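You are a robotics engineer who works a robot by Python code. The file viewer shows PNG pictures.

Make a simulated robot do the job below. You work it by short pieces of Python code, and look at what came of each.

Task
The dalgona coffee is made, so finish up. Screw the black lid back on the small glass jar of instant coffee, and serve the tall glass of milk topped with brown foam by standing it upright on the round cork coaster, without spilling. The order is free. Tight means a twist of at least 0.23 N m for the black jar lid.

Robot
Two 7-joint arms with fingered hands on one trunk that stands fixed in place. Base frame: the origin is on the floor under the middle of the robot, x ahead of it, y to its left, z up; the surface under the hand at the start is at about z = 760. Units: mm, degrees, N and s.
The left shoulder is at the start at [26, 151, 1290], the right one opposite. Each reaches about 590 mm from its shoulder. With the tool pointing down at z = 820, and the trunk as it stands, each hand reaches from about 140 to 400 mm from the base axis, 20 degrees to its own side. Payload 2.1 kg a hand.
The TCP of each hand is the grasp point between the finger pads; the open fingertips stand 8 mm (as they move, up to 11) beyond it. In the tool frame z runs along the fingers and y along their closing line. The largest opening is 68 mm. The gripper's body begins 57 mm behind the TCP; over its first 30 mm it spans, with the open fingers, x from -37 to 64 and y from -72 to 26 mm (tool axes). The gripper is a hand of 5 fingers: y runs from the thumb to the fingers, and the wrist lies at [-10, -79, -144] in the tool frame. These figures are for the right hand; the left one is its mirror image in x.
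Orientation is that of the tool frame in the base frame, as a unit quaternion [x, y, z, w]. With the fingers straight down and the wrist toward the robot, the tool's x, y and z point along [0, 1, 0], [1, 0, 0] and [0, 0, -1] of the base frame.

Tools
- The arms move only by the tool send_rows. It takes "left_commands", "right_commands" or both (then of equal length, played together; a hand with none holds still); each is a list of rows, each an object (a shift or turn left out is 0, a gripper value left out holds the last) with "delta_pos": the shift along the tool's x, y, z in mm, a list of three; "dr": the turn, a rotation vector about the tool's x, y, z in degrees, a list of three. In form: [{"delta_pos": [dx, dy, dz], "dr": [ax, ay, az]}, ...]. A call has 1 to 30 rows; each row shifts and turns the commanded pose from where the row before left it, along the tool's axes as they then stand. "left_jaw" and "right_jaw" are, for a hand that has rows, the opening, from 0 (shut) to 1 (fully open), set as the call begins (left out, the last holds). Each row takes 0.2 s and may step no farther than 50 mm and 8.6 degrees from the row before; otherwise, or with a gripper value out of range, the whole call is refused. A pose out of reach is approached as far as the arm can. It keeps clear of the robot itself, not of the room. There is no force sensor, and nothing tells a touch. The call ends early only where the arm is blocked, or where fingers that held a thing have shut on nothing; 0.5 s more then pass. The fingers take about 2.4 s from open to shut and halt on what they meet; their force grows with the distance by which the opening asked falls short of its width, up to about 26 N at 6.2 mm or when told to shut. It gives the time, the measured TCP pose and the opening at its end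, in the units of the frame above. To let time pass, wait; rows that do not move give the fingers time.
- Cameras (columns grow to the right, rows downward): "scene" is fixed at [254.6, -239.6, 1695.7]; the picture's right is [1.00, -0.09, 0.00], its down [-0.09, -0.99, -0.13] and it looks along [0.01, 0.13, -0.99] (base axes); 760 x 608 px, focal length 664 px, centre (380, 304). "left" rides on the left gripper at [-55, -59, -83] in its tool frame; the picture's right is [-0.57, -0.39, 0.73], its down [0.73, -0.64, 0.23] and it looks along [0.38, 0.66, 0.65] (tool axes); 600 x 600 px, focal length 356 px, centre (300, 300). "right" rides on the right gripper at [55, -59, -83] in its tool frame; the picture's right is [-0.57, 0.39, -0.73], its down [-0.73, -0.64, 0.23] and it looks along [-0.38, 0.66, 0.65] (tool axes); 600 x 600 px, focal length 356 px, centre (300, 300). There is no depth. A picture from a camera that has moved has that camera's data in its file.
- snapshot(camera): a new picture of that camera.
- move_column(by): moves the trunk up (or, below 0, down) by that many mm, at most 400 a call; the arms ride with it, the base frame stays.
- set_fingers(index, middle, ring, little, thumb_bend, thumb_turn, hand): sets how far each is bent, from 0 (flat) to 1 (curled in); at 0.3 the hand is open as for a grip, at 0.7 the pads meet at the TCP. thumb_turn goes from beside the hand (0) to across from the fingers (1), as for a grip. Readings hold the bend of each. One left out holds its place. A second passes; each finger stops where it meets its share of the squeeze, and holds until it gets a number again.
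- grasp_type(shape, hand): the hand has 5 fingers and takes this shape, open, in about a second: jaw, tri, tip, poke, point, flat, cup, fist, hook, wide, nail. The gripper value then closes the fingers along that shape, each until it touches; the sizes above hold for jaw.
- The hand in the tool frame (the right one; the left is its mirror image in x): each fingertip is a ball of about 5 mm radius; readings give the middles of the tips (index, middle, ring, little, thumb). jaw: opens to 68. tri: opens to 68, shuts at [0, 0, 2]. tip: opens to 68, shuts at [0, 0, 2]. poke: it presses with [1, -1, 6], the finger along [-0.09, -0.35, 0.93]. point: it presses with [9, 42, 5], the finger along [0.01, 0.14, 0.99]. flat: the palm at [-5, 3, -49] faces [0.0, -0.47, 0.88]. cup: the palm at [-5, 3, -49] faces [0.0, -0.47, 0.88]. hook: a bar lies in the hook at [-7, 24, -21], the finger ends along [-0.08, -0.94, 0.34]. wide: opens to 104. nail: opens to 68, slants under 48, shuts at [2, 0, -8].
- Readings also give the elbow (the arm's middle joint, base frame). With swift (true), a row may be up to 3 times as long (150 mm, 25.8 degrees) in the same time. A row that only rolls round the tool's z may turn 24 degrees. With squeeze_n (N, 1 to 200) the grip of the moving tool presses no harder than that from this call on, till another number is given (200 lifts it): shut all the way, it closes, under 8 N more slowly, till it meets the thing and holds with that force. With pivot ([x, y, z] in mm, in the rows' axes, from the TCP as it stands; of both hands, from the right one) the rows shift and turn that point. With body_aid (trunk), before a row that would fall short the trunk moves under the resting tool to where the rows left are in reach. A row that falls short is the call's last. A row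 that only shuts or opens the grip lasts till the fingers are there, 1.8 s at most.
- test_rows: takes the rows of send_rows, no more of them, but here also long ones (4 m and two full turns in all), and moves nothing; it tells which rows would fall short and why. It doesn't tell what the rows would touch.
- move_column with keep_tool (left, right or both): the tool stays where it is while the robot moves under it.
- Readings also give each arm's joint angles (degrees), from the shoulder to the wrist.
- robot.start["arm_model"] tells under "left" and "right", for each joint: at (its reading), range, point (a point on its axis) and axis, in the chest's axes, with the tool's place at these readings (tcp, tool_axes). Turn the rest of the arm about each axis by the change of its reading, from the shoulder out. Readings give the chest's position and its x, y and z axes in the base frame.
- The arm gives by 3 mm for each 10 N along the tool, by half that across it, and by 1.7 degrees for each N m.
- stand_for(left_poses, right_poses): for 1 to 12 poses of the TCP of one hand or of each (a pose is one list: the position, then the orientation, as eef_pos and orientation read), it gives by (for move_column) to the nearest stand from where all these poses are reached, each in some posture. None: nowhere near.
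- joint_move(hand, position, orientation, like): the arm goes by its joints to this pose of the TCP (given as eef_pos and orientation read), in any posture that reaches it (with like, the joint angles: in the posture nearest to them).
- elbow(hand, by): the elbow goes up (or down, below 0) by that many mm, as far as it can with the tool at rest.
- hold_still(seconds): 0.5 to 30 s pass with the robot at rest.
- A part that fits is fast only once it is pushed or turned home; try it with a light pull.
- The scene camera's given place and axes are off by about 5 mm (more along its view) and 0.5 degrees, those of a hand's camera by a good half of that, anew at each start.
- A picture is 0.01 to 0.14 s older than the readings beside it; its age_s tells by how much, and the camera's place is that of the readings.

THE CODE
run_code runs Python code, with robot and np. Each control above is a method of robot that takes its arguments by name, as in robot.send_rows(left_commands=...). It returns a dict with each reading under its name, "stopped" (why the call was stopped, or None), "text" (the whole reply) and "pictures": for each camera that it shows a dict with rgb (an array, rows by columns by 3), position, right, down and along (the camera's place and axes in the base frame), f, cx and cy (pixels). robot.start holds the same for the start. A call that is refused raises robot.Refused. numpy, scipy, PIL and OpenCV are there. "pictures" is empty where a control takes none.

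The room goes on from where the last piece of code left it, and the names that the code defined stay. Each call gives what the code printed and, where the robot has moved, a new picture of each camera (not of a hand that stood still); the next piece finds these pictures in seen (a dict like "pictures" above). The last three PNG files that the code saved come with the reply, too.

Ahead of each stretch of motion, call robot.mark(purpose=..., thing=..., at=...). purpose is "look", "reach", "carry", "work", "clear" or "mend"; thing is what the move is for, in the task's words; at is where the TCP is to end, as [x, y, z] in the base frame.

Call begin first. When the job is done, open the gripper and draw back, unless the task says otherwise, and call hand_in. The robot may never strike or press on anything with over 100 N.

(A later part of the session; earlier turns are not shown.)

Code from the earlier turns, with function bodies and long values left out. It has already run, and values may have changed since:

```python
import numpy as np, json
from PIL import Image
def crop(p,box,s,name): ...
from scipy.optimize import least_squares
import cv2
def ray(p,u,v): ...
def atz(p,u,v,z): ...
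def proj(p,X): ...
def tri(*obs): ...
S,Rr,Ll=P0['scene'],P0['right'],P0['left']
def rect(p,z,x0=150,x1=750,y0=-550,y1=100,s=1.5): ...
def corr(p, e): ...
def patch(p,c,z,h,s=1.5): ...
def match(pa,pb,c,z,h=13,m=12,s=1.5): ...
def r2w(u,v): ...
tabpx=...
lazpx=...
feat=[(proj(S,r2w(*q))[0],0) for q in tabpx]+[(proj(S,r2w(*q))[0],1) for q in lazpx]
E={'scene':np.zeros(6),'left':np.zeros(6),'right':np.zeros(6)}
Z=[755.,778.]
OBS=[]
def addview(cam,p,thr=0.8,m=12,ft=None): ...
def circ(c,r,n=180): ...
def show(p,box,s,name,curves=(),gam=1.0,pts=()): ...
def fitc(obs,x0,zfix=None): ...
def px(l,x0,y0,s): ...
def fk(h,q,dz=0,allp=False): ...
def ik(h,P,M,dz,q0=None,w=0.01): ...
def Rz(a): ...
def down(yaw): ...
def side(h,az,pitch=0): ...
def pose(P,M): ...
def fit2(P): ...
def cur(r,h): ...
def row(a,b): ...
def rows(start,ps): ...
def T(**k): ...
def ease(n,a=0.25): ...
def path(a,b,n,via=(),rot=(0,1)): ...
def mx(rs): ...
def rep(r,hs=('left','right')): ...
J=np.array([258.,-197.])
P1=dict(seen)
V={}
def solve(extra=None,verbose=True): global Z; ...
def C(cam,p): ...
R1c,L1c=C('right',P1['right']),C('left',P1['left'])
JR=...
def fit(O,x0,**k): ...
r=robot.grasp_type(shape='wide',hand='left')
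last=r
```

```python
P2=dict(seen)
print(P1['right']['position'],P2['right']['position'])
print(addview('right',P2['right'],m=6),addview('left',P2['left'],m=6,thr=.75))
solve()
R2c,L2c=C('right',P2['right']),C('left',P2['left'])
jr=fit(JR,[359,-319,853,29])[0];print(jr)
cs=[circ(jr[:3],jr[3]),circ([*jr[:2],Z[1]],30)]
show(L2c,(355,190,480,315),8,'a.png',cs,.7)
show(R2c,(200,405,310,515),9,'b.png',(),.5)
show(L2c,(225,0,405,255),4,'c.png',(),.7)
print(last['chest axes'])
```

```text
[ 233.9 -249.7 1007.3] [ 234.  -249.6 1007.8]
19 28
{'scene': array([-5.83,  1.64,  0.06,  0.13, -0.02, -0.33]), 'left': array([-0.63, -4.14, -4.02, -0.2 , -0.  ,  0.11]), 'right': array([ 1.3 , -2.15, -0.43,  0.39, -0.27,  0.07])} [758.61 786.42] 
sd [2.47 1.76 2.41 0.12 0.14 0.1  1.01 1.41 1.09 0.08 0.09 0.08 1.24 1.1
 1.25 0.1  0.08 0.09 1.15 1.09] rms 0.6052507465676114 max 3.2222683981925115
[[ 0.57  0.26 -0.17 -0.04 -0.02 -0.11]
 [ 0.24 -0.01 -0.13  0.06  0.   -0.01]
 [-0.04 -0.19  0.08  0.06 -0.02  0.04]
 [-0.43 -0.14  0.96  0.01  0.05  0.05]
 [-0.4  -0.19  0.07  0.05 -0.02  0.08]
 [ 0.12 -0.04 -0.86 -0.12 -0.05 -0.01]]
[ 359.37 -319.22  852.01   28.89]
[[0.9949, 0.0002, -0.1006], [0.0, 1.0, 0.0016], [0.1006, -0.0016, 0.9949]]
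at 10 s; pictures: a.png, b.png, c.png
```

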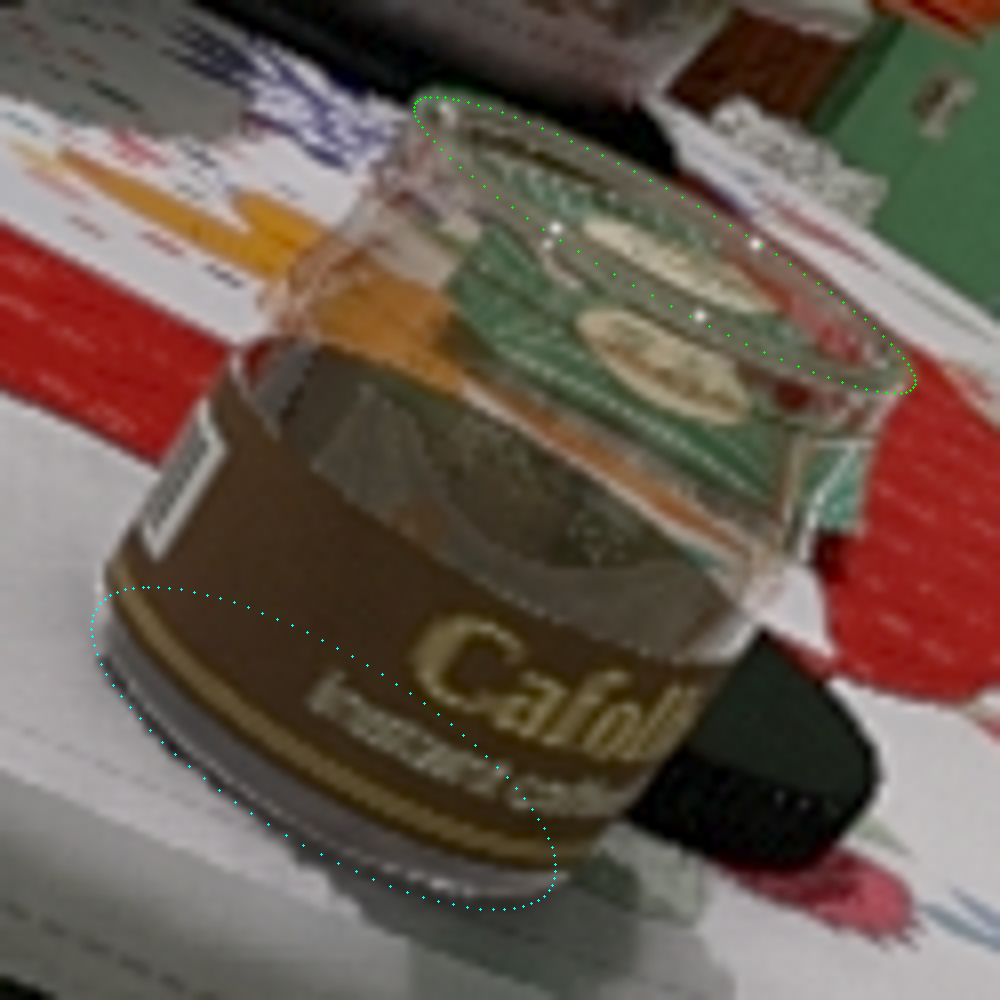

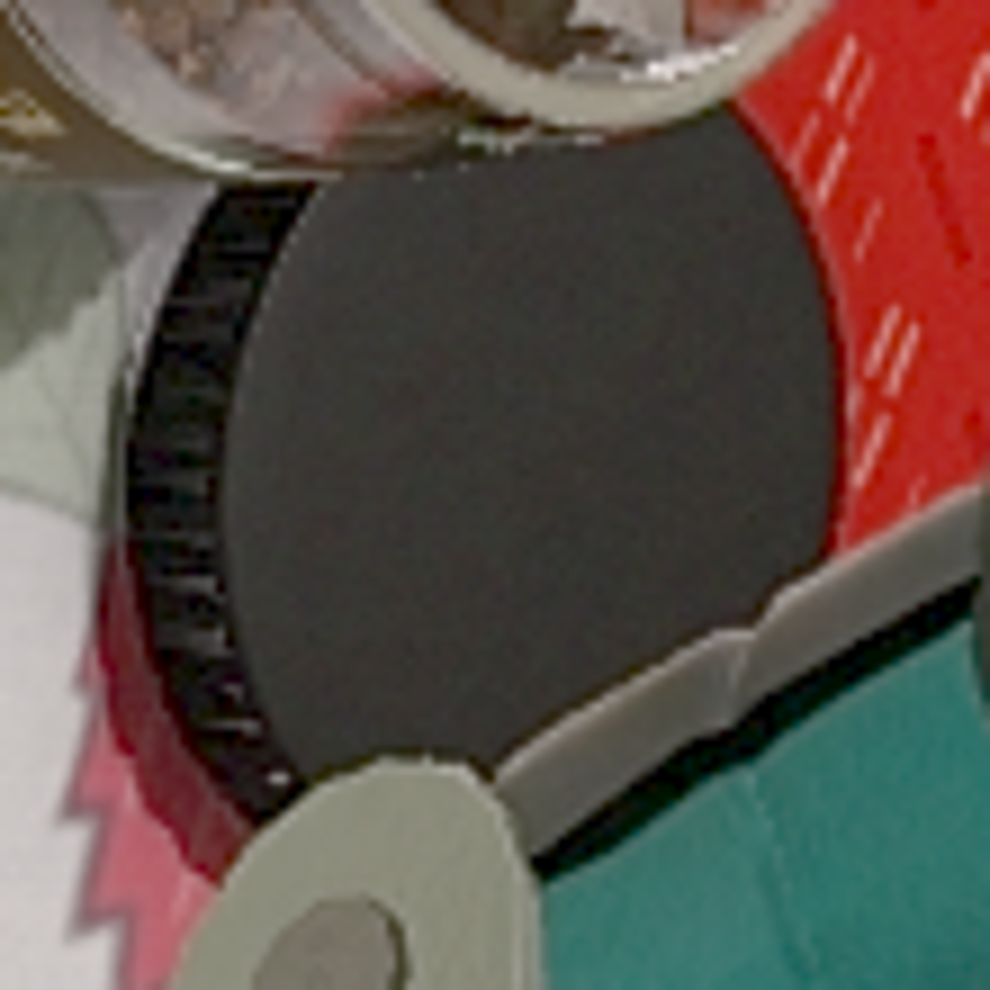

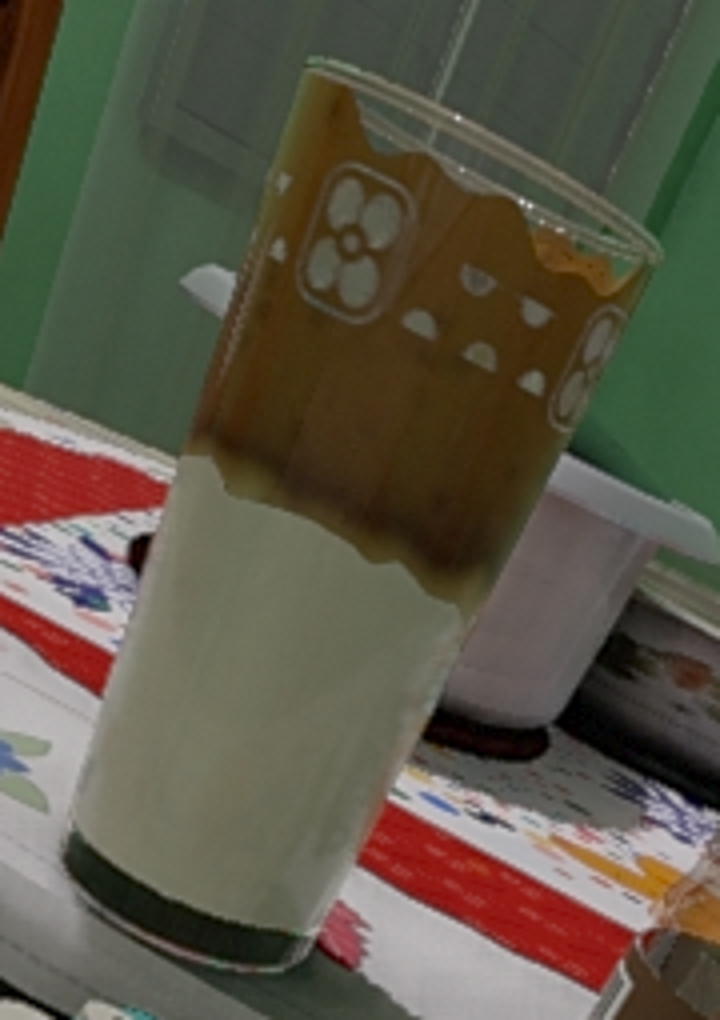

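```python
for i,q in enumerate(lazpx):
    if q in[(803,577),(402,842),(371,880),(585,728),(630,722),(582,757),(675,668),(709,687),(716,648),(338,876),(571,787),(540,803)]:
        feat[len(tabpx)+i]=(feat[len(tabpx)+i][0],2)
Z=[Z[0],Z[1],Z[1]+1]
OBS[:]=[o for o in OBS if o[2]!=46]
def solve(extra=None,verbose=True):
    global Z
    ids=[];[ids.append(id(o[1])) for o in OBS if id(o[1]) not in ids]
    grp={i:[o for o in OBS if id(o[1])==i and o[2]!=46] for i in ids}
    F=np.array([f[0] for f in feat]);K=np.array([f[1] for f in feat])
    def unp(x): return {'scene':x[0:6],'left':x[6:12],'right':x[12:18]},x[18:21],x[21:].reshape(-1,6)
    def az(p,uv,z):
        d=p['along']+np.outer((uv[:,0]-p['cx'])/p['f'],p['right'])+np.outer((uv[:,1]-p['cy'])/p['f'],p['down'])
        return p['position']+d*((z-p['position'][2])/d[:,2])[:,None]
    def res(x):
        e,z,v=unp(x); W=az(corr(S,e['scene']),F,z[K]); out=[]
        for k,i in enumerate(ids):
            g=grp[i];p=corr(g[0][1],e[g[0][0]]+v[k]);ix=[o[2] for o in g]
            d=(W[ix]-az(p,np.array([o[3] for o in g]),z[K[ix]]))[:,:2]
            w=W[ix]-p['position'];D=np.linalg.norm(w,axis=1);u=w[:,:2]/np.linalg.norm(w[:,:2],axis=1)[:,None];sn=-w[:,2]/D
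            out+=list((d*u).sum(1)/np.hypot(.25,.2*D/356/sn))+list((d[:,0]*u[:,1]-d[:,1]*u[:,0])/np.hypot(.25,.2*D/356))
        out+=list(e['scene']/[3,3,6,.3,.3,.3])+list(e['left']/[2,2,3,.2,.2,.2])+list(e['right']/[2,2,3,.2,.2,.2])
        out+=list((v/[.7,.7,.7,.12,.12,.12]).ravel());out.append((z[0]-760)/8)
        if extra: out+=list(extra(e,z))
        return np.array(out)
    x0=np.r_[E['scene'],E['left'],E['right'],Z,np.zeros(6*len(ids))]
    s=least_squares(res,x0,loss='soft_l1',f_scale=2)
    e,z,v=unp(s.x);E.update(e);Z=list(z);V.update(dict(zip(ids,v)))
    sd=np.sqrt(np.diag(np.linalg.inv(s.jac.T@s.jac)))
    r=s.fun[:2*sum(map(len,grp.values()))]
    print(E,np.array(Z),'\nsd',sd[:21],'rms',np.sqrt((r**2).mean()),'max',np.abs(r).max())
    if verbose:print(v)
solve()
jr=fit(JR,[359,-319,853,29]);print('jar',jr)
LD=[('right',P2['right'],px([(222,480),(250,310),(310,190),(240,650),(290,765),(745,110),(810,220),(843,400),(832,530)],200,405,9)),
('right',Rr,px([(455,1025),(375,1126),(293,1010),(430,940),(430,1100),(315,1090),(308,955)],180,120,4)),('scene',S,px([(376,885),(255,1006),(132,882),(340,797),(340,968),(167,967),(168,795)],420,320,5)),
('left',P2['left'],px([(765,630),(830,685),(878,760),(830,795),(700,760)],355,190,8)),('left',P1['left'],px([(760,305),(840,385),(890,470),(903,540)],275,355,10))]
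ld=fit(LD,[356,-386,800,32]);print('lid',ld)
LB=[('right',P2['right'],px([(127,480),(150,330),(215,195),(150,660),(240,810)],200,405,9)),('left',P2['left'],px([(640,825),(710,858),(780,870),(820,855)],355,190,8)),('left',P1['left'],px([(630,670),(740,710),(820,690),(875,620)],275,355,10))]
print('lid bottom',fit(LB,[356,-386,787,32]))
GR=[('scene',S,px([(526,265),(675,115),(826,262),(680,409),(572,157),(780,367),(570,368),(782,158)],420,320,5)),
 ('right',Rr,px([(495,93),(446,160),(470,260),(520,332),(590,367),(638,290),(610,195),(555,122)],180,120,4)),
 ('left',Ll,px([(279,70),(300,122),(350,137),(430,120),(520,72),(590,8),(296,5)],400,0,3)),
 ('left',P2['left'],px([(305,62),(450,103),(600,195),(663,255),(560,232)],225,0,4)),('right',P1['right'],px([(655,47),(608,130),(650,310),(740,450),(830,497),(872,420),(830,270),(740,110)],185,70,4))]
gl=fit(GR,[452,-235,927,35]);print('glass',gl)
GB=[('right',P1['right'],px([(47,590),(70,675),(130,745),(200,770),(60,530)],185,70,4)),('left',P2['left'],px([(65,870),(110,925),(190,965),(260,975),(305,955)],225,0,4)),('left',Ll,px([(475,425),(510,443),(560,445),(598,437)],400,0,3))]
gb=fit(GB,[452,-235,787,29]);print('gbase',gb)
CO=[('scene',S,px([(165,450),(445,171),(724,450),(445,726),(247,252),(640,253),(640,645),(247,645)],370,235,8)),('right',Rr,px([(60,135),(300,200),(460,350),(514,500),(440,635),(260,683),(100,650),(0,598)],0,110,5)),('left',Ll,px([(398,970),(450,855),(590,798),(450,1095),(590,1143)],400,0,3)),('left',P2['left'],px([(210,328),(255,352),(282,390),(288,420)],0,0,1))]
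co=fit(CO,[327,-102,763,50]);print('coaster',co)
s=robot.snapshot(camera='right');print(s['text'][:900])
def tips(r,h):
    P,M=cur(r,h);return [P+M@np.array(t) for t in r[h+'_fingertips']]
```

```text
{'scene': array([-5.19,  0.98, -0.8 ,  0.06, -0.1 , -0.26]), 'left': array([-1.17, -2.44, -3.86, -0.02,  0.19,  0.09]), 'right': array([ 0.24, -2.55, -1.93,  0.2 , -0.04, -0.07])} [758.44 786.54 788.23] 
sd [2.45 1.75 2.87 0.11 0.14 0.1  1.13 1.39 1.2  0.08 0.1  0.09 1.25 1.19
 1.35 0.1  0.09 0.1  1.38 1.31 1.32] rms 0.47213708261647275 max 4.70840676626038
[[-0.1   0.2  -0.27 -0.01  0.05 -0.09]
 [ 0.19 -0.37 -0.25  0.04 -0.   -0.05]
 [ 0.14 -0.25  0.15  0.04 -0.02  0.02]
 [-0.31 -0.16  0.57 -0.02  0.03  0.06]
 [-0.01 -0.22  0.02  0.03 -0.04  0.04]
 [-0.03  0.26 -0.49 -0.03  0.04  0.03]]
jar (array([ 358.54, -319.46,  852.31,   29.01]), np.float64(0.3691230952265171))
lid (array([ 355.07, -385.65,  799.75,   32.  ]), np.float64(0.4956842411304407))
lid bottom (array([ 354.83, -385.82,  788.02,   32.15]), np.float64(0.4974467894800218))
glass (array([ 449.44, -235.14,  929.41,   34.26]), np.float64(1.0474481170827337))
gbase (array([ 449.85, -235.08,  786.49,   28.95]), np.float64(0.6911690886718592))
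coaster (array([ 325.02, -103.72,  763.82,   49.92]), np.float64(0.8351828420456511))
taken
at 12 s; pictures: none, as the robot has not moved
```

```python
JAR0=np.array([358.5,-319.3]);CH0=np.array(last['chest position']);CA=np.array(last['chest axes']).T
M=down(12);G=np.array([*JAR0,845.5])+1.5*M[:,0]
a=(np.array([304.2,-290.1,925.6]),cur(last,'right')[1])
rr=rows(a,path(a,(G,M),11,via=[G+[-8,4,40],G+[0,0,18]]))
print(mx(rr),T(right_commands=rr))
r=robot.send_rows(right_commands=rr,right_jaw=0.78);rep(r,['right']);last=r;print(G)
```

```text
(np.float64(13.006653139864936), np.float64(0.03053208614041194)) every row is in reach
t 16.6 stopped None
right [358.7, -318.0, 846.3] [0.63, 0.776, -0.002, 0.001] w 80.6 q [-44.6, 107.4, 16.0, 96.6, 94.3, -16.9, 5.6] elb [115.5, -358.5, 1106.4] 
   bend [0.24, 0.25, 0.24, 0.19, 0.01, 0.98] [[3.6, 44.3, -2.5], [-7.9, 45.1, -0.9], [-17.5, 45.2, -3.5], [-29.5, 42.9, -17.3], [-0.8, -45.7, -1.9]]
chest [26.9, -2.3, 1081.3]
[ 358.19 -317.83  845.5 ]
at 17 s; pictures: scene, right
```

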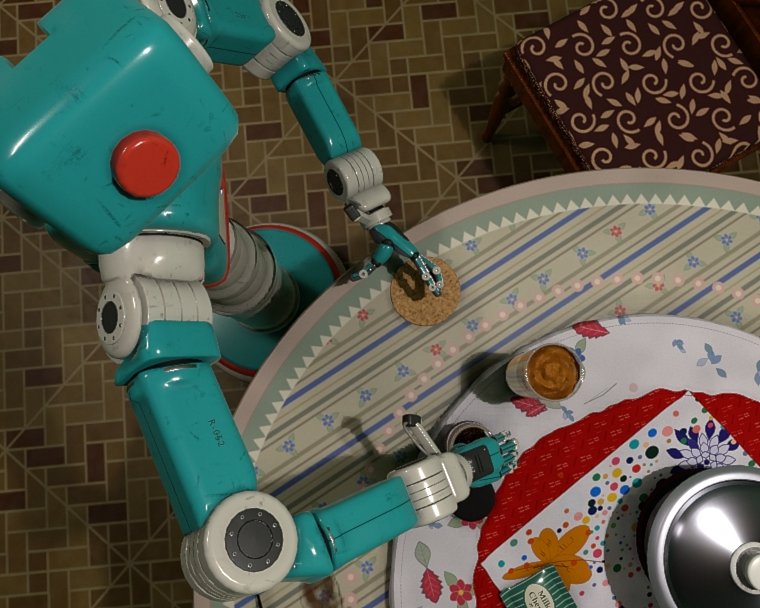

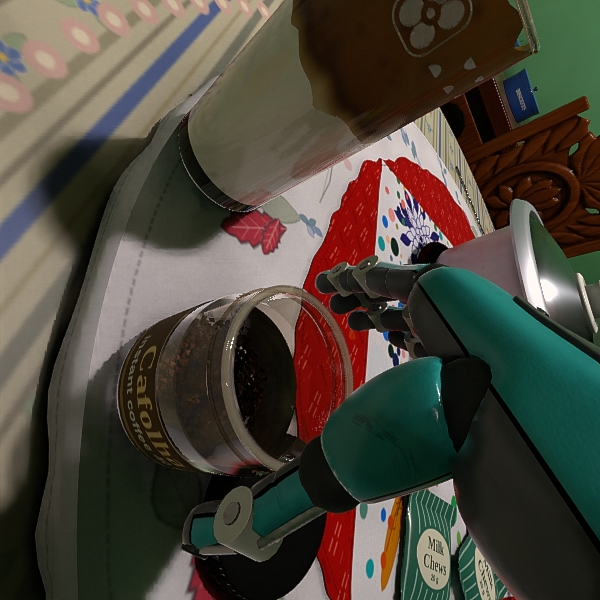

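```python
def snap(c): return robot.snapshot(camera=c)['pictures'][c]
P3=dict(seen);P3['left']=snap('left')
print(addview('right',P3['right'],m=6,thr=.75));solve(verbose=False)
def ball(p,c,r=5):
    d=c-p['position'];d/=np.linalg.norm(d);u=np.cross(d,[0,0,1.]);u/=np.linalg.norm(u);v=np.cross(d,u);a=np.linspace(0,2*np.pi,60)
    return c+r*(np.outer(np.cos(a),u)+np.outer(np.sin(a),v))
R3c=C('right',P3['right']);L3c=C('left',P3['left'])
jr=fit(JR,[359,-319,853,29])[0];print(jr)
show(R3c,(100,240,400,570),3,'a.png',[circ(jr[:3],jr[3])]+[ball(R3c,t) for t in tips(last,'right')],.7)
show(L3c,(340,100,560,320),5,'b.png',[circ(jr[:3],jr[3])]+[ball(L3c,t) for t in tips(last,'right')],.7)
```

```text
6
{'scene': array([-5.  ,  0.84, -1.26,  0.05, -0.1 , -0.24]), 'left': array([-1.34, -2.58, -3.73, -0.01,  0.2 ,  0.09]), 'right': array([ 0.23, -2.79, -1.86,  0.19, -0.04, -0.06])} [758.31 786.44 788.16] 
sd [2.43 1.74 2.67 0.11 0.14 0.1  1.12 1.39 1.19 0.08 0.1  0.09 1.25 1.18
 1.34 0.1  0.08 0.09 1.33 1.26 1.27] rms 0.468751741010964 max 4.709566655762237
[ 358.78 -319.65  852.27   29.03]
at 19 s; pictures: a.png, b.png
```

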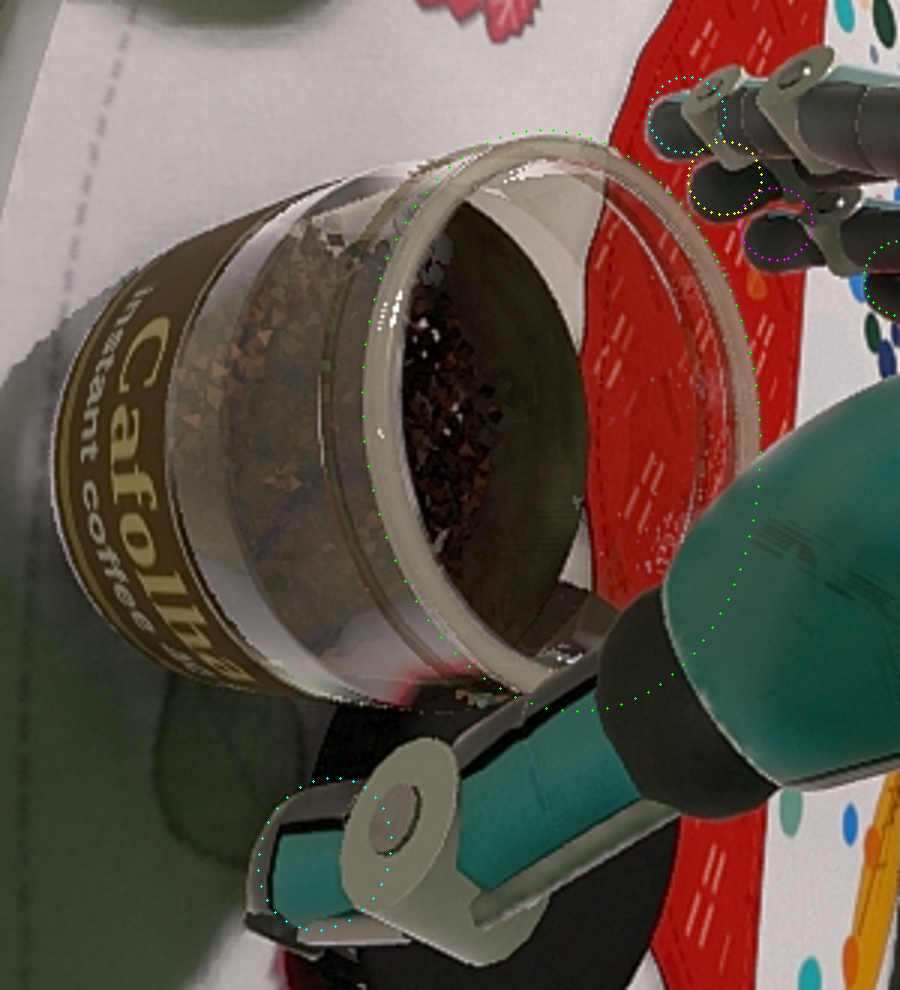

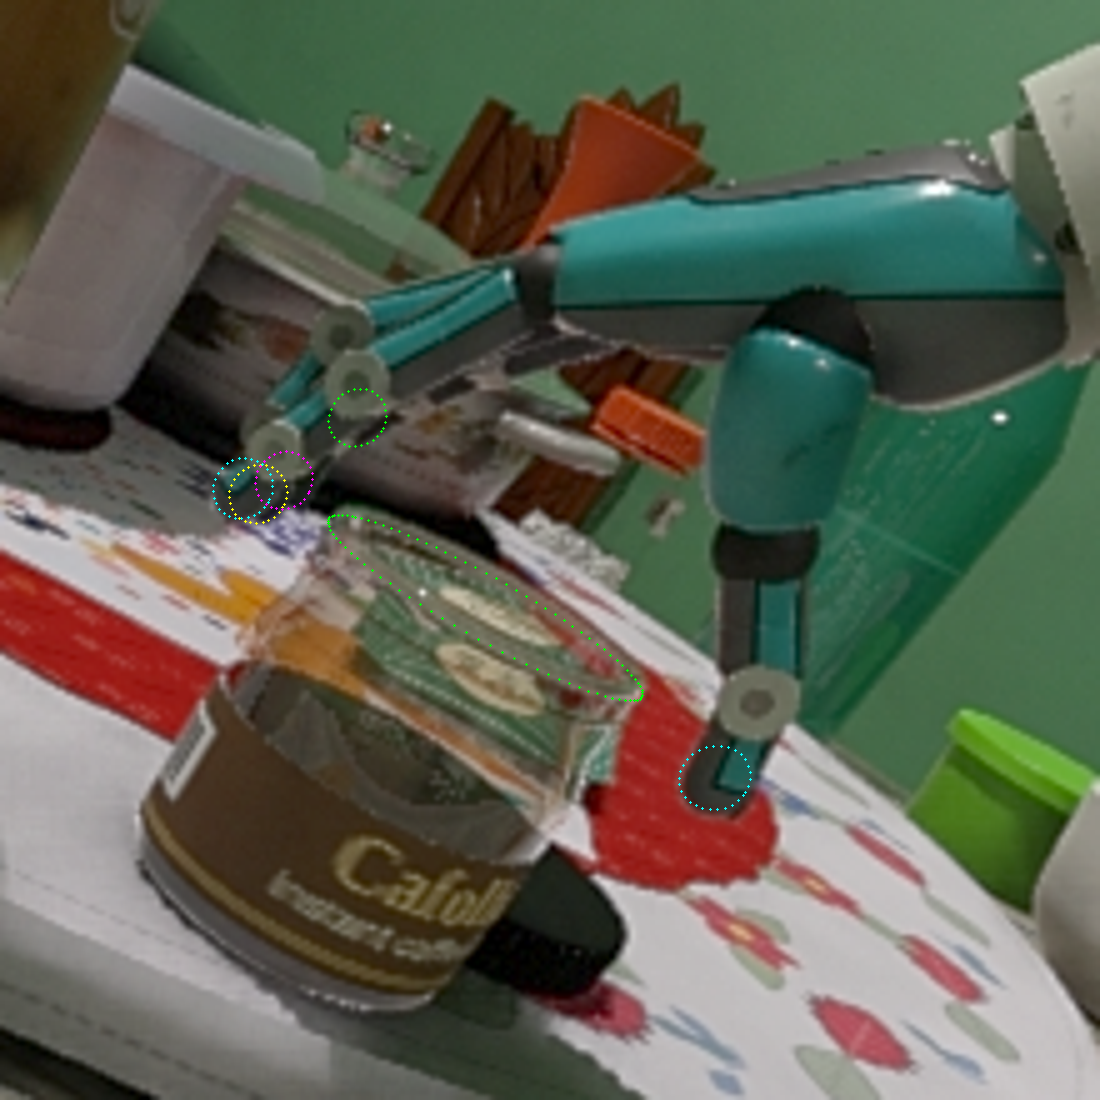

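```python
Z0={'delta_pos':[0,0,0],'dr':[0,0,0]}
r=robot.send_rows(right_commands=[Z0],right_jaw=0.48,squeeze_n=14);rep(r,['right']);last=r
p=snap('left');Lc=C('left',p)
show(Lc,(340,100,560,320),5,'b.png',[circ(jr[:3],jr[3])]+[ball(Lc,t) for t in tips(last,'right')],.7)
```

```text
t 22.0 stopped None
right [357.2, -319.0, 844.4] [0.63, 0.776, -0.002, 0.001] w 52.7 q [-44.2, 107.1, 15.8, 96.7, 94.0, -17.0, 5.6] elb [109.7, -355.2, 1108.1] 
   bend [0.42, 0.42, 0.47, 0.49, 0.36, 0.99] [[4.6, 27.7, 3.0], [-7.9, 27.4, 2.6], [-18.0, 24.0, -0.4], [-28.2, 24.0, -8.5], [-0.2, -32.7, 1.6]]
chest [26.9, -2.1, 1081.3]
at 22 s; pictures: scene, right, b.png
```

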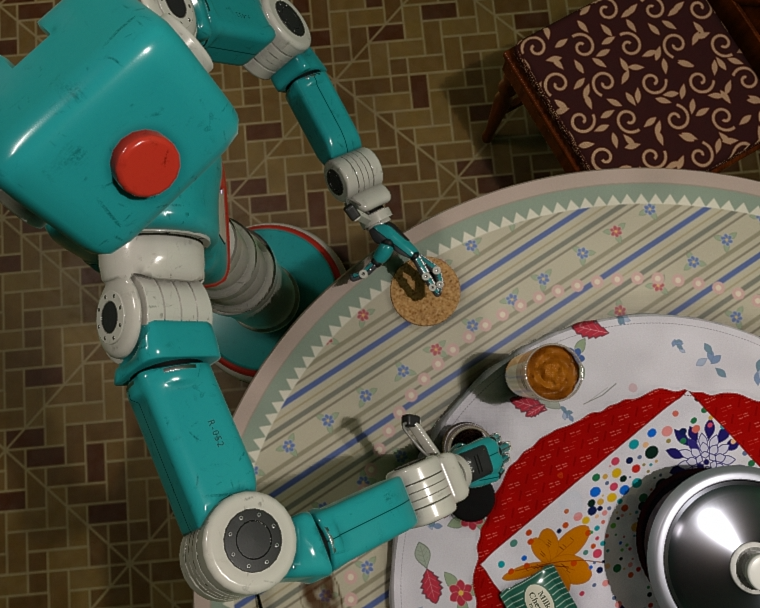

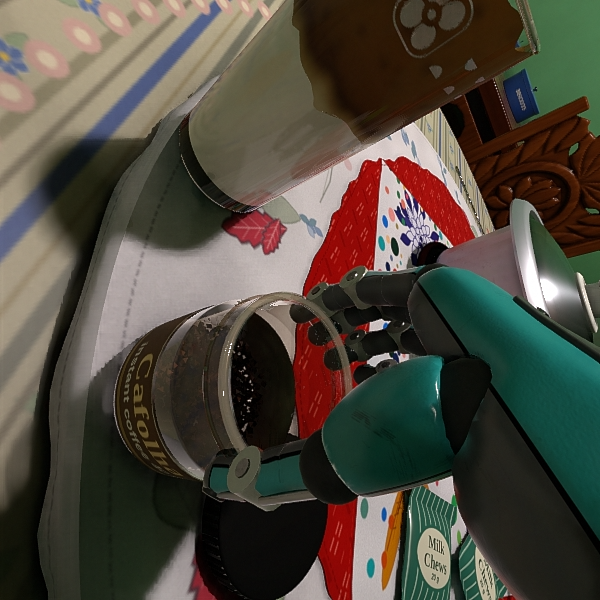

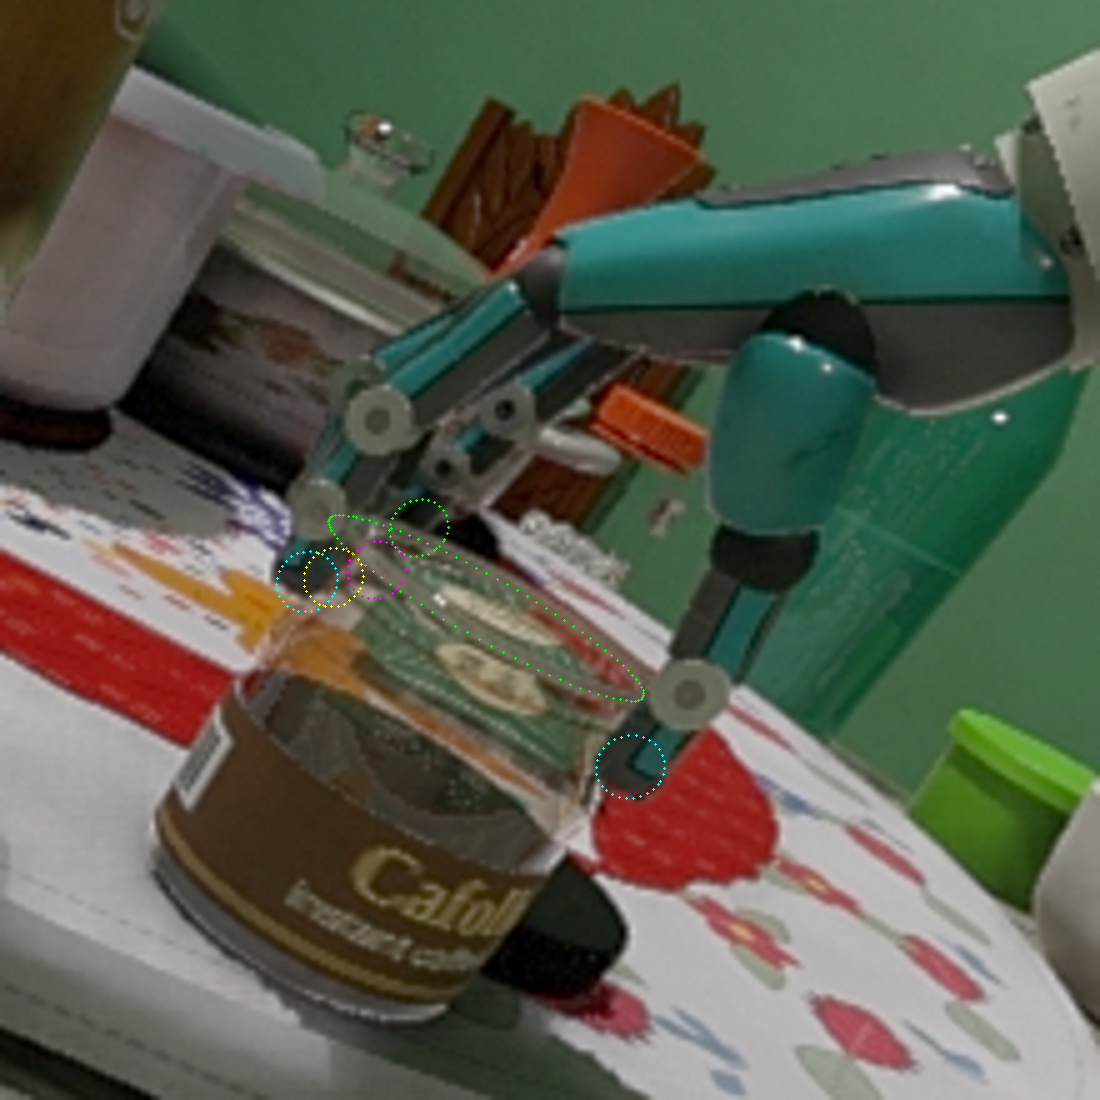

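```python
a=(np.array([357.6,-318.4,845.3]),cur(last,'right')[1]);M=down(12)
G2=np.array([*J,845.3-28.1])+1.0*M[:,0]+2.6*M[:,1]
robot.mark(purpose='carry',thing='small glass jar of instant coffee',at=[float(v) for v in G2])
d=G2-a[0];d[2]=0
rr=rows(a,path(a,(G2+[0,0,6],M),14,via=[a[0]+[0,0,12],a[0]+.2*d+[0,0,22],a[0]+.6*d+[0,0,16],a[0]+.95*d+[0,0,-8]]))
print(mx(rr),T(right_commands=rr))
r=robot.send_rows(right_commands=rr);rep(r);last=r;print(G2)
p=snap('left');Image.fromarray(p['rgb']).resize((1000,1000)).save('a.png')
```

```text
(np.float64(20.28223850993569), np.float64(0.02628593740248793)) every row is in reach
t 26.2 stopped None
left [277.6, -111.3, 829.4] [0.618, 0.472, -0.498, 0.383] w 95.6 q [33.3, 25.6, -73.4, 96.9, 58.1, -1.8, 58.2] elb [143.6, 223.8, 900.3] 
   bend [0.09, 0.14, 0.11, 0.0, 0.0, 1.0] [[-3.9, 56.2, -9.6], [6.6, 57.1, -9.9], [17.4, 56.9, -10.9], [30.3, 52.1, -25.7], [0.3, -56.3, -10.0]]
right [260.4, -197.3, 824.8] [0.627, 0.779, -0.001, -0.001] w 53.2 q [-3.9, 83.5, -26.3, 140.2, 24.0, -49.9, 60.3] elb [57.8, -367.6, 1038.5] 
   bend [0.42, 0.42, 0.48, 0.52, 0.34, 0.98] [[3.8, 28.1, 1.7], [-6.6, 26.9, 3.1], [-18.0, 24.0, -0.4], [-27.7, 21.4, -8.0], [-0.2, -32.7, 1.6]]
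chest [26.4, -2.0, 1081.3]
[ 260.34 -195.48  817.2 ]
at 26 s; pictures: scene, right, a.png
```

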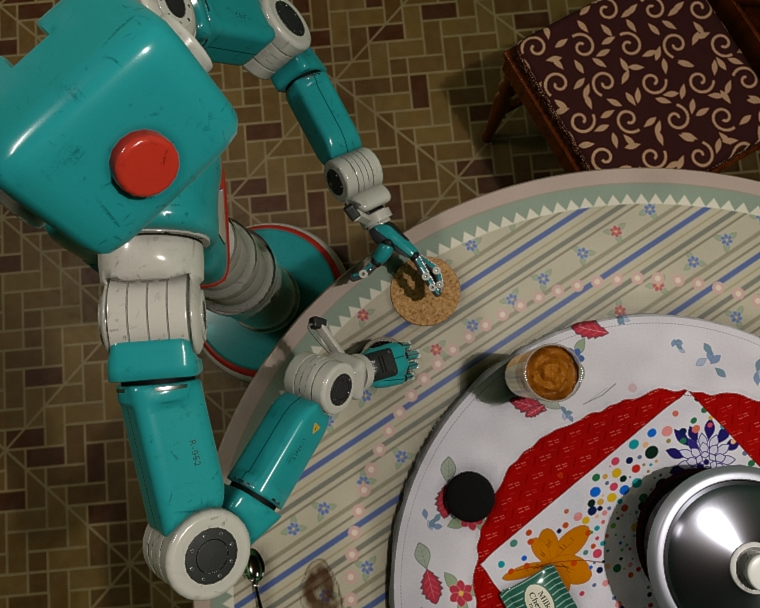

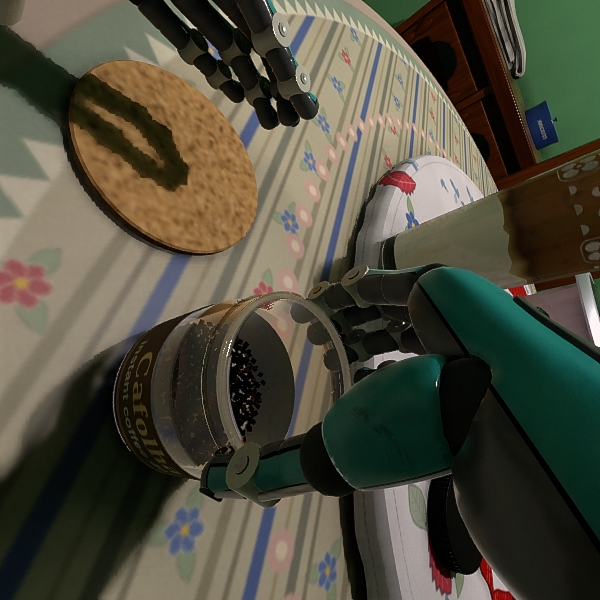

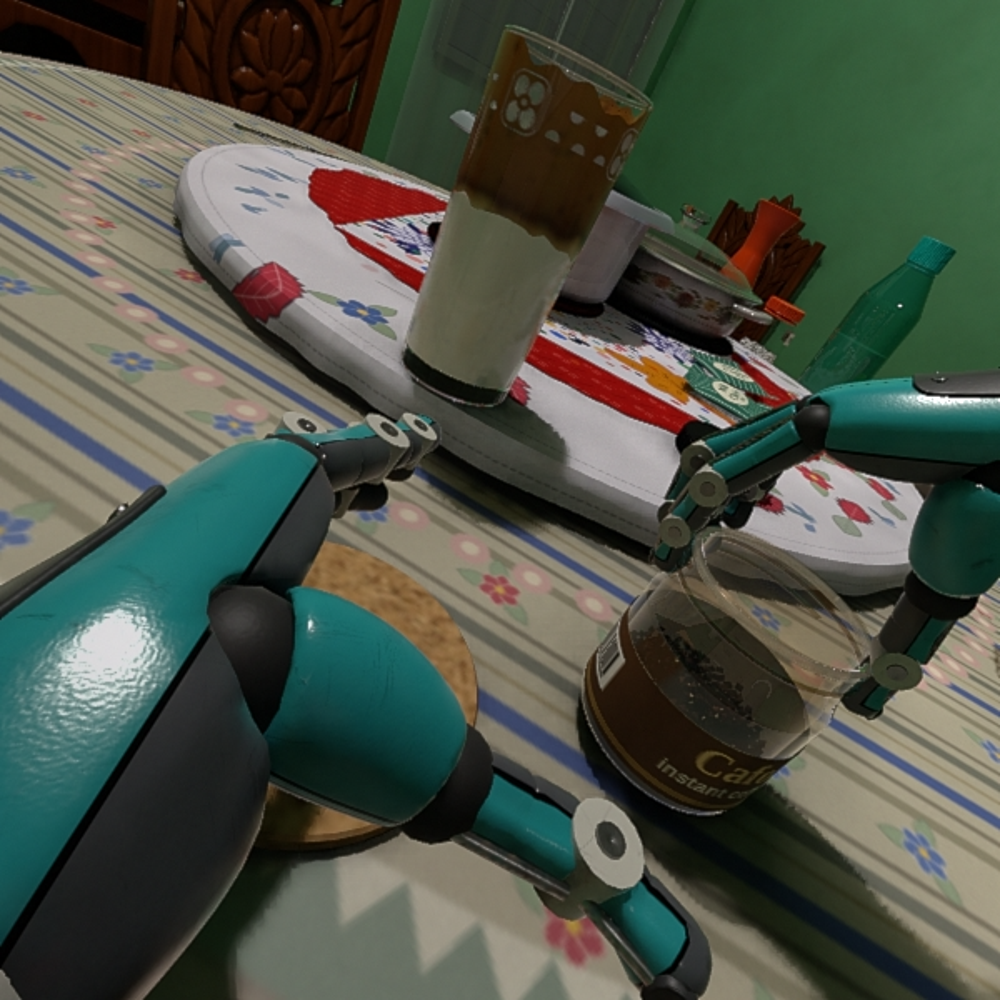

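```python
P4=dict(seen);print(addview('right',P4['right'],m=5,thr=.75));solve(verbose=False)
rr=[{'delta_pos':[0,0,v]} for v in(3,2.5,1.5,0.8)]
r=robot.send_rows(right_commands=rr);rep(r,['right'])
pa=snap('left')
robot.mark(purpose='clear',thing='small glass jar of instant coffee',at=[float(v) for v in G2])
r=robot.send_rows(right_commands=[Z0],right_jaw=0.78);rep(r);last=r
pb=snap('left')
Image.fromarray(np.hstack([pa['rgb'][260:520,330:590],pb['rgb'][260:520,330:590]])).resize((1560,780),Image.BICUBIC).save('a.png')
Lc=C('left',pb);show(Lc,(330,300,540,510),5,'b.png',[circ([*J,Z[0]+65.7],29),circ([*J,Z[0]],29)],.7)
```

```text
15
{'scene': array([-5.07,  0.89, -1.35,  0.06, -0.09, -0.22]), 'left': array([-1.47, -2.65, -3.73, -0.02,  0.21,  0.11]), 'right': array([ 0.17, -2.84, -2.04,  0.18, -0.05, -0.06])} [758.25 786.34 788.08] 
sd [2.42 1.71 2.33 0.11 0.14 0.1  1.13 1.36 1.17 0.08 0.1  0.09 1.24 1.13
 1.33 0.1  0.08 0.09 1.2  1.16 1.16] rms 0.5699037966202215 max 4.685470010772966
t 29.5 stopped None
right [260.1, -196.1, 816.7] [0.627, 0.779, -0.001, -0.001] w 53.1 q [-4.1, 81.5, -27.0, 138.8, 23.0, -49.8, 59.0] elb [54.3, -364.3, 1032.4] 
   bend [0.42, 0.42, 0.48, 0.52, 0.34, 0.99] [[3.8, 28.1, 1.7], [-6.6, 26.9, 3.1], [-18.0, 24.0, -0.4], [-27.7, 21.4, -8.0], [-0.2, -32.7, 1.6]]
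chest [25.1, 0.2, 1080.7]
t 31.1 stopped None
left [277.6, -111.3, 829.4] [0.618, 0.472, -0.498, 0.383] w 95.6 q [33.4, 25.6, -73.4, 96.9, 58.1, -1.8, 58.2] elb [143.6, 223.8, 900.3] 
   bend [0.09, 0.14, 0.11, 0.0, 0.0, 1.0] [[-3.9, 56.2, -9.6], [6.6, 57.1, -9.9], [17.4, 56.9, -10.9], [30.3, 52.1, -25.7], [0.3, -56.3, -10.0]]
right [259.6, -195.9, 815.5] [0.628, 0.778, -0.001, 0.001] w 77.9 q [-4.3, 81.3, -27.2, 138.7, 22.5, -49.7, 59.1] elb [59.3, -364.7, 1034.0] 
   bend [0.24, 0.25, 0.24, 0.17, 0.0, 0.98] [[3.4, 44.0, 0.7], [-6.4, 44.6, -1.5], [-18.5, 45.1, -3.0], [-27.7, 44.0, -16.9], [-0.2, -46.1, -2.5]]
chest [25.3, -0.2, 1080.6]
at 31 s; pictures: scene, right, a.png, b.png
```

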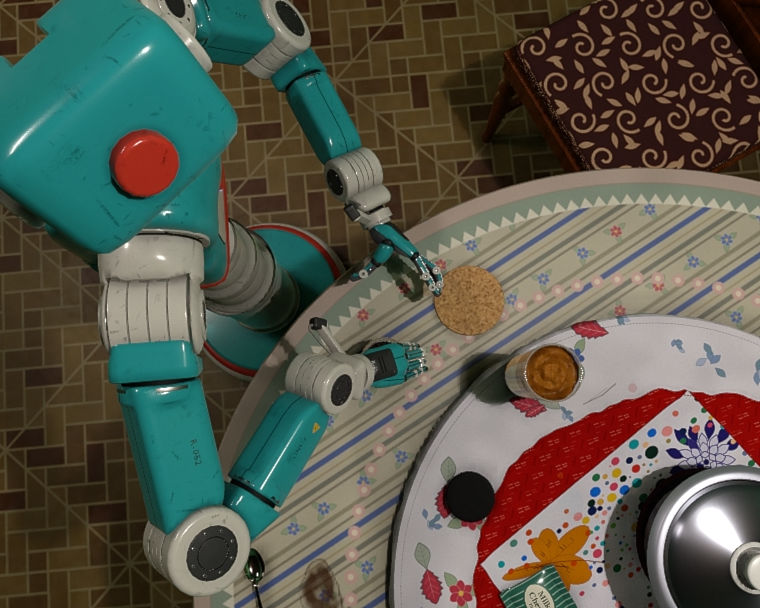

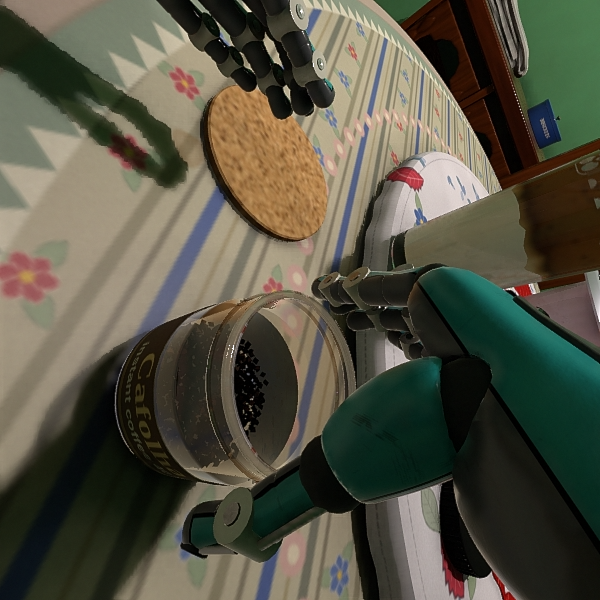

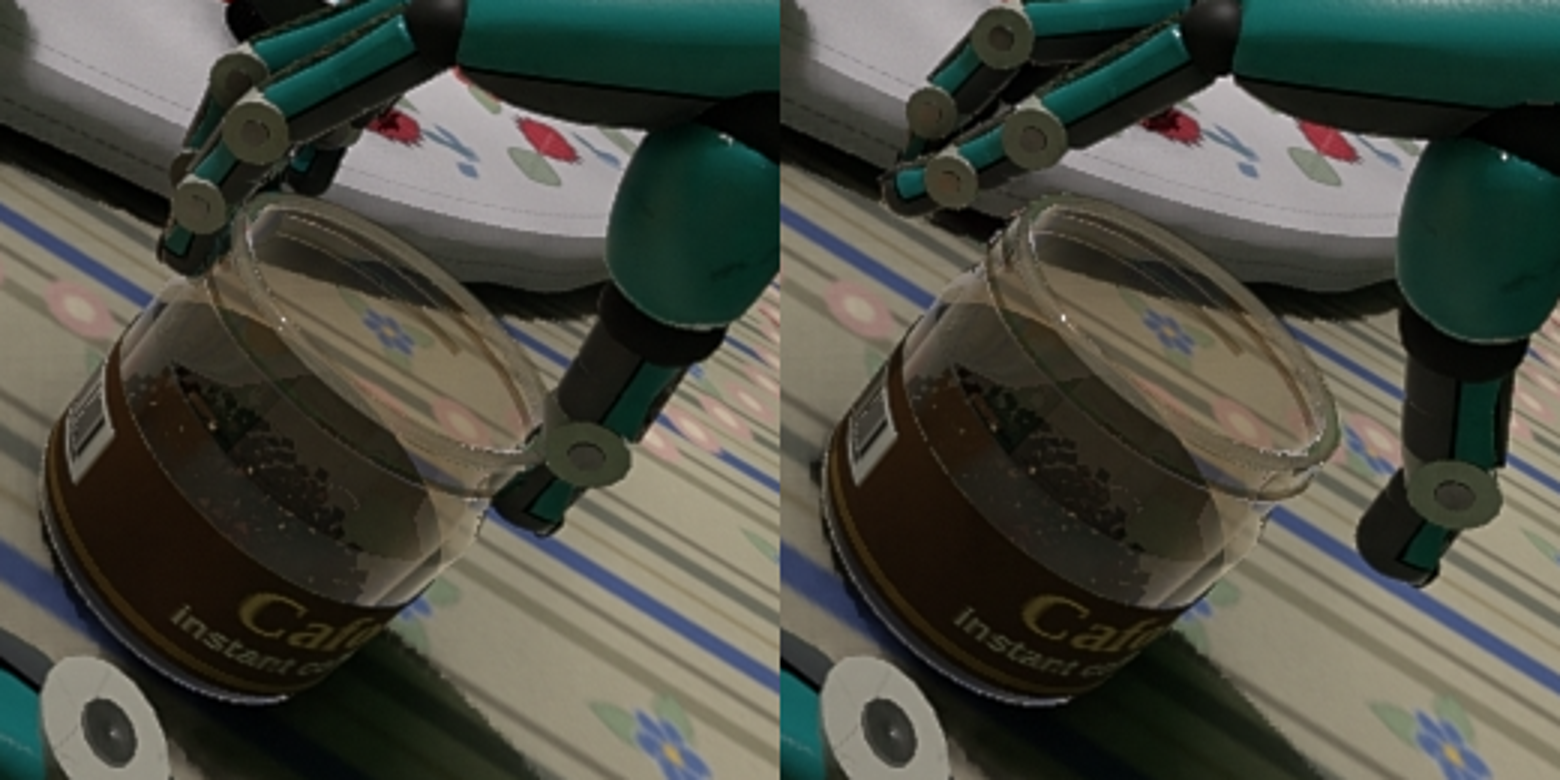

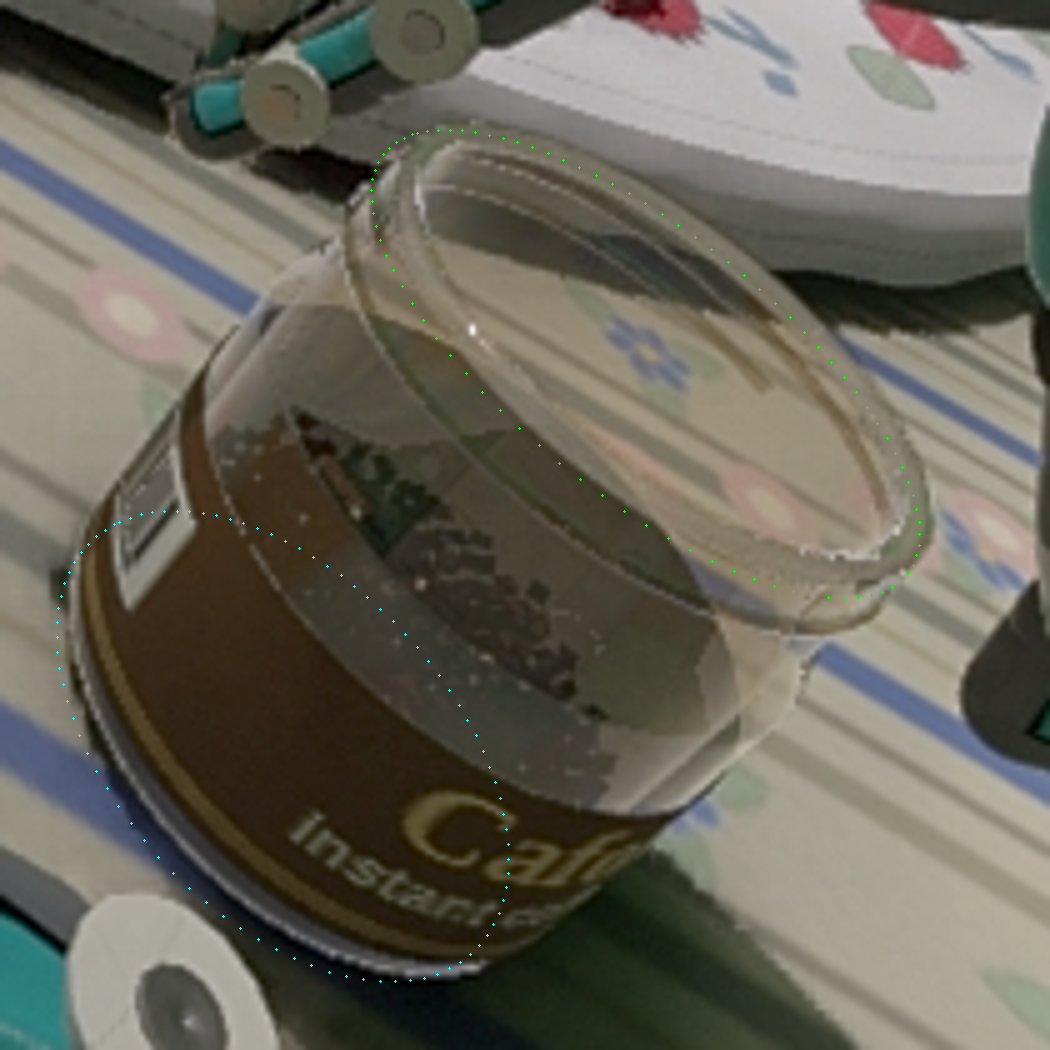

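```python
P5=dict(seen);P5['left']=pb
s2=snap('scene')
def coaster(p):
    a=p['rgb'].astype(float);hsv=cv2.cvtColor(cv2.GaussianBlur(p['rgb'],(0,0),1),cv2.COLOR_RGB2HSV)
    m=((hsv[...,0]>10)&(hsv[...,0]<22)&(hsv[...,1]>105)&(hsv[...,1]<185)&(hsv[...,2]>95)).astype(np.uint8)
    m=cv2.morphologyEx(m,cv2.MORPH_OPEN,np.ones((5,5)))
    c=max(cv2.findContours(m,cv2.RETR_EXTERNAL,cv2.CHAIN_APPROX_NONE)[0],key=cv2.contourArea)
    (u,v),rad=cv2.minEnclosingCircle(c);return atz(C('scene',p),u+.5,v+.5,Z[0]+5),rad
print(coaster(S),coaster(P5['scene']),coaster(s2))
d=np.abs(s2['rgb'].astype(int)-S['rgb'].astype(int)).clip(0,85)*3;Image.fromarray(d.astype(np.uint8)).save('a.png')
R5c=C('right',P5['right']);cc=coaster(s2)[0]
show(R5c,(90,60,400,510),3,'b.png',[circ([*J,Z[0]+65.7],29),circ([*J,Z[0]],29),circ(cc,50)],.7)
ld=fit(LD,[356,-386,800,32])[0];print(ld)
show(C('scene',s2),(430,455,510,535),10,'c.png',[circ(ld[:3],ld[3])],.6)
```

```text
(array([ 325.13, -104.72,  763.25]), 35.05713653564453) (array([ 386.09, -123.11,  763.25]), 35.11766052246094) (array([ 385.98, -123.25,  763.25]), 35.10675811767578)
[ 355.31 -385.87  799.58   32.03]
at 33 s; pictures: a.png, b.png, c.png
```

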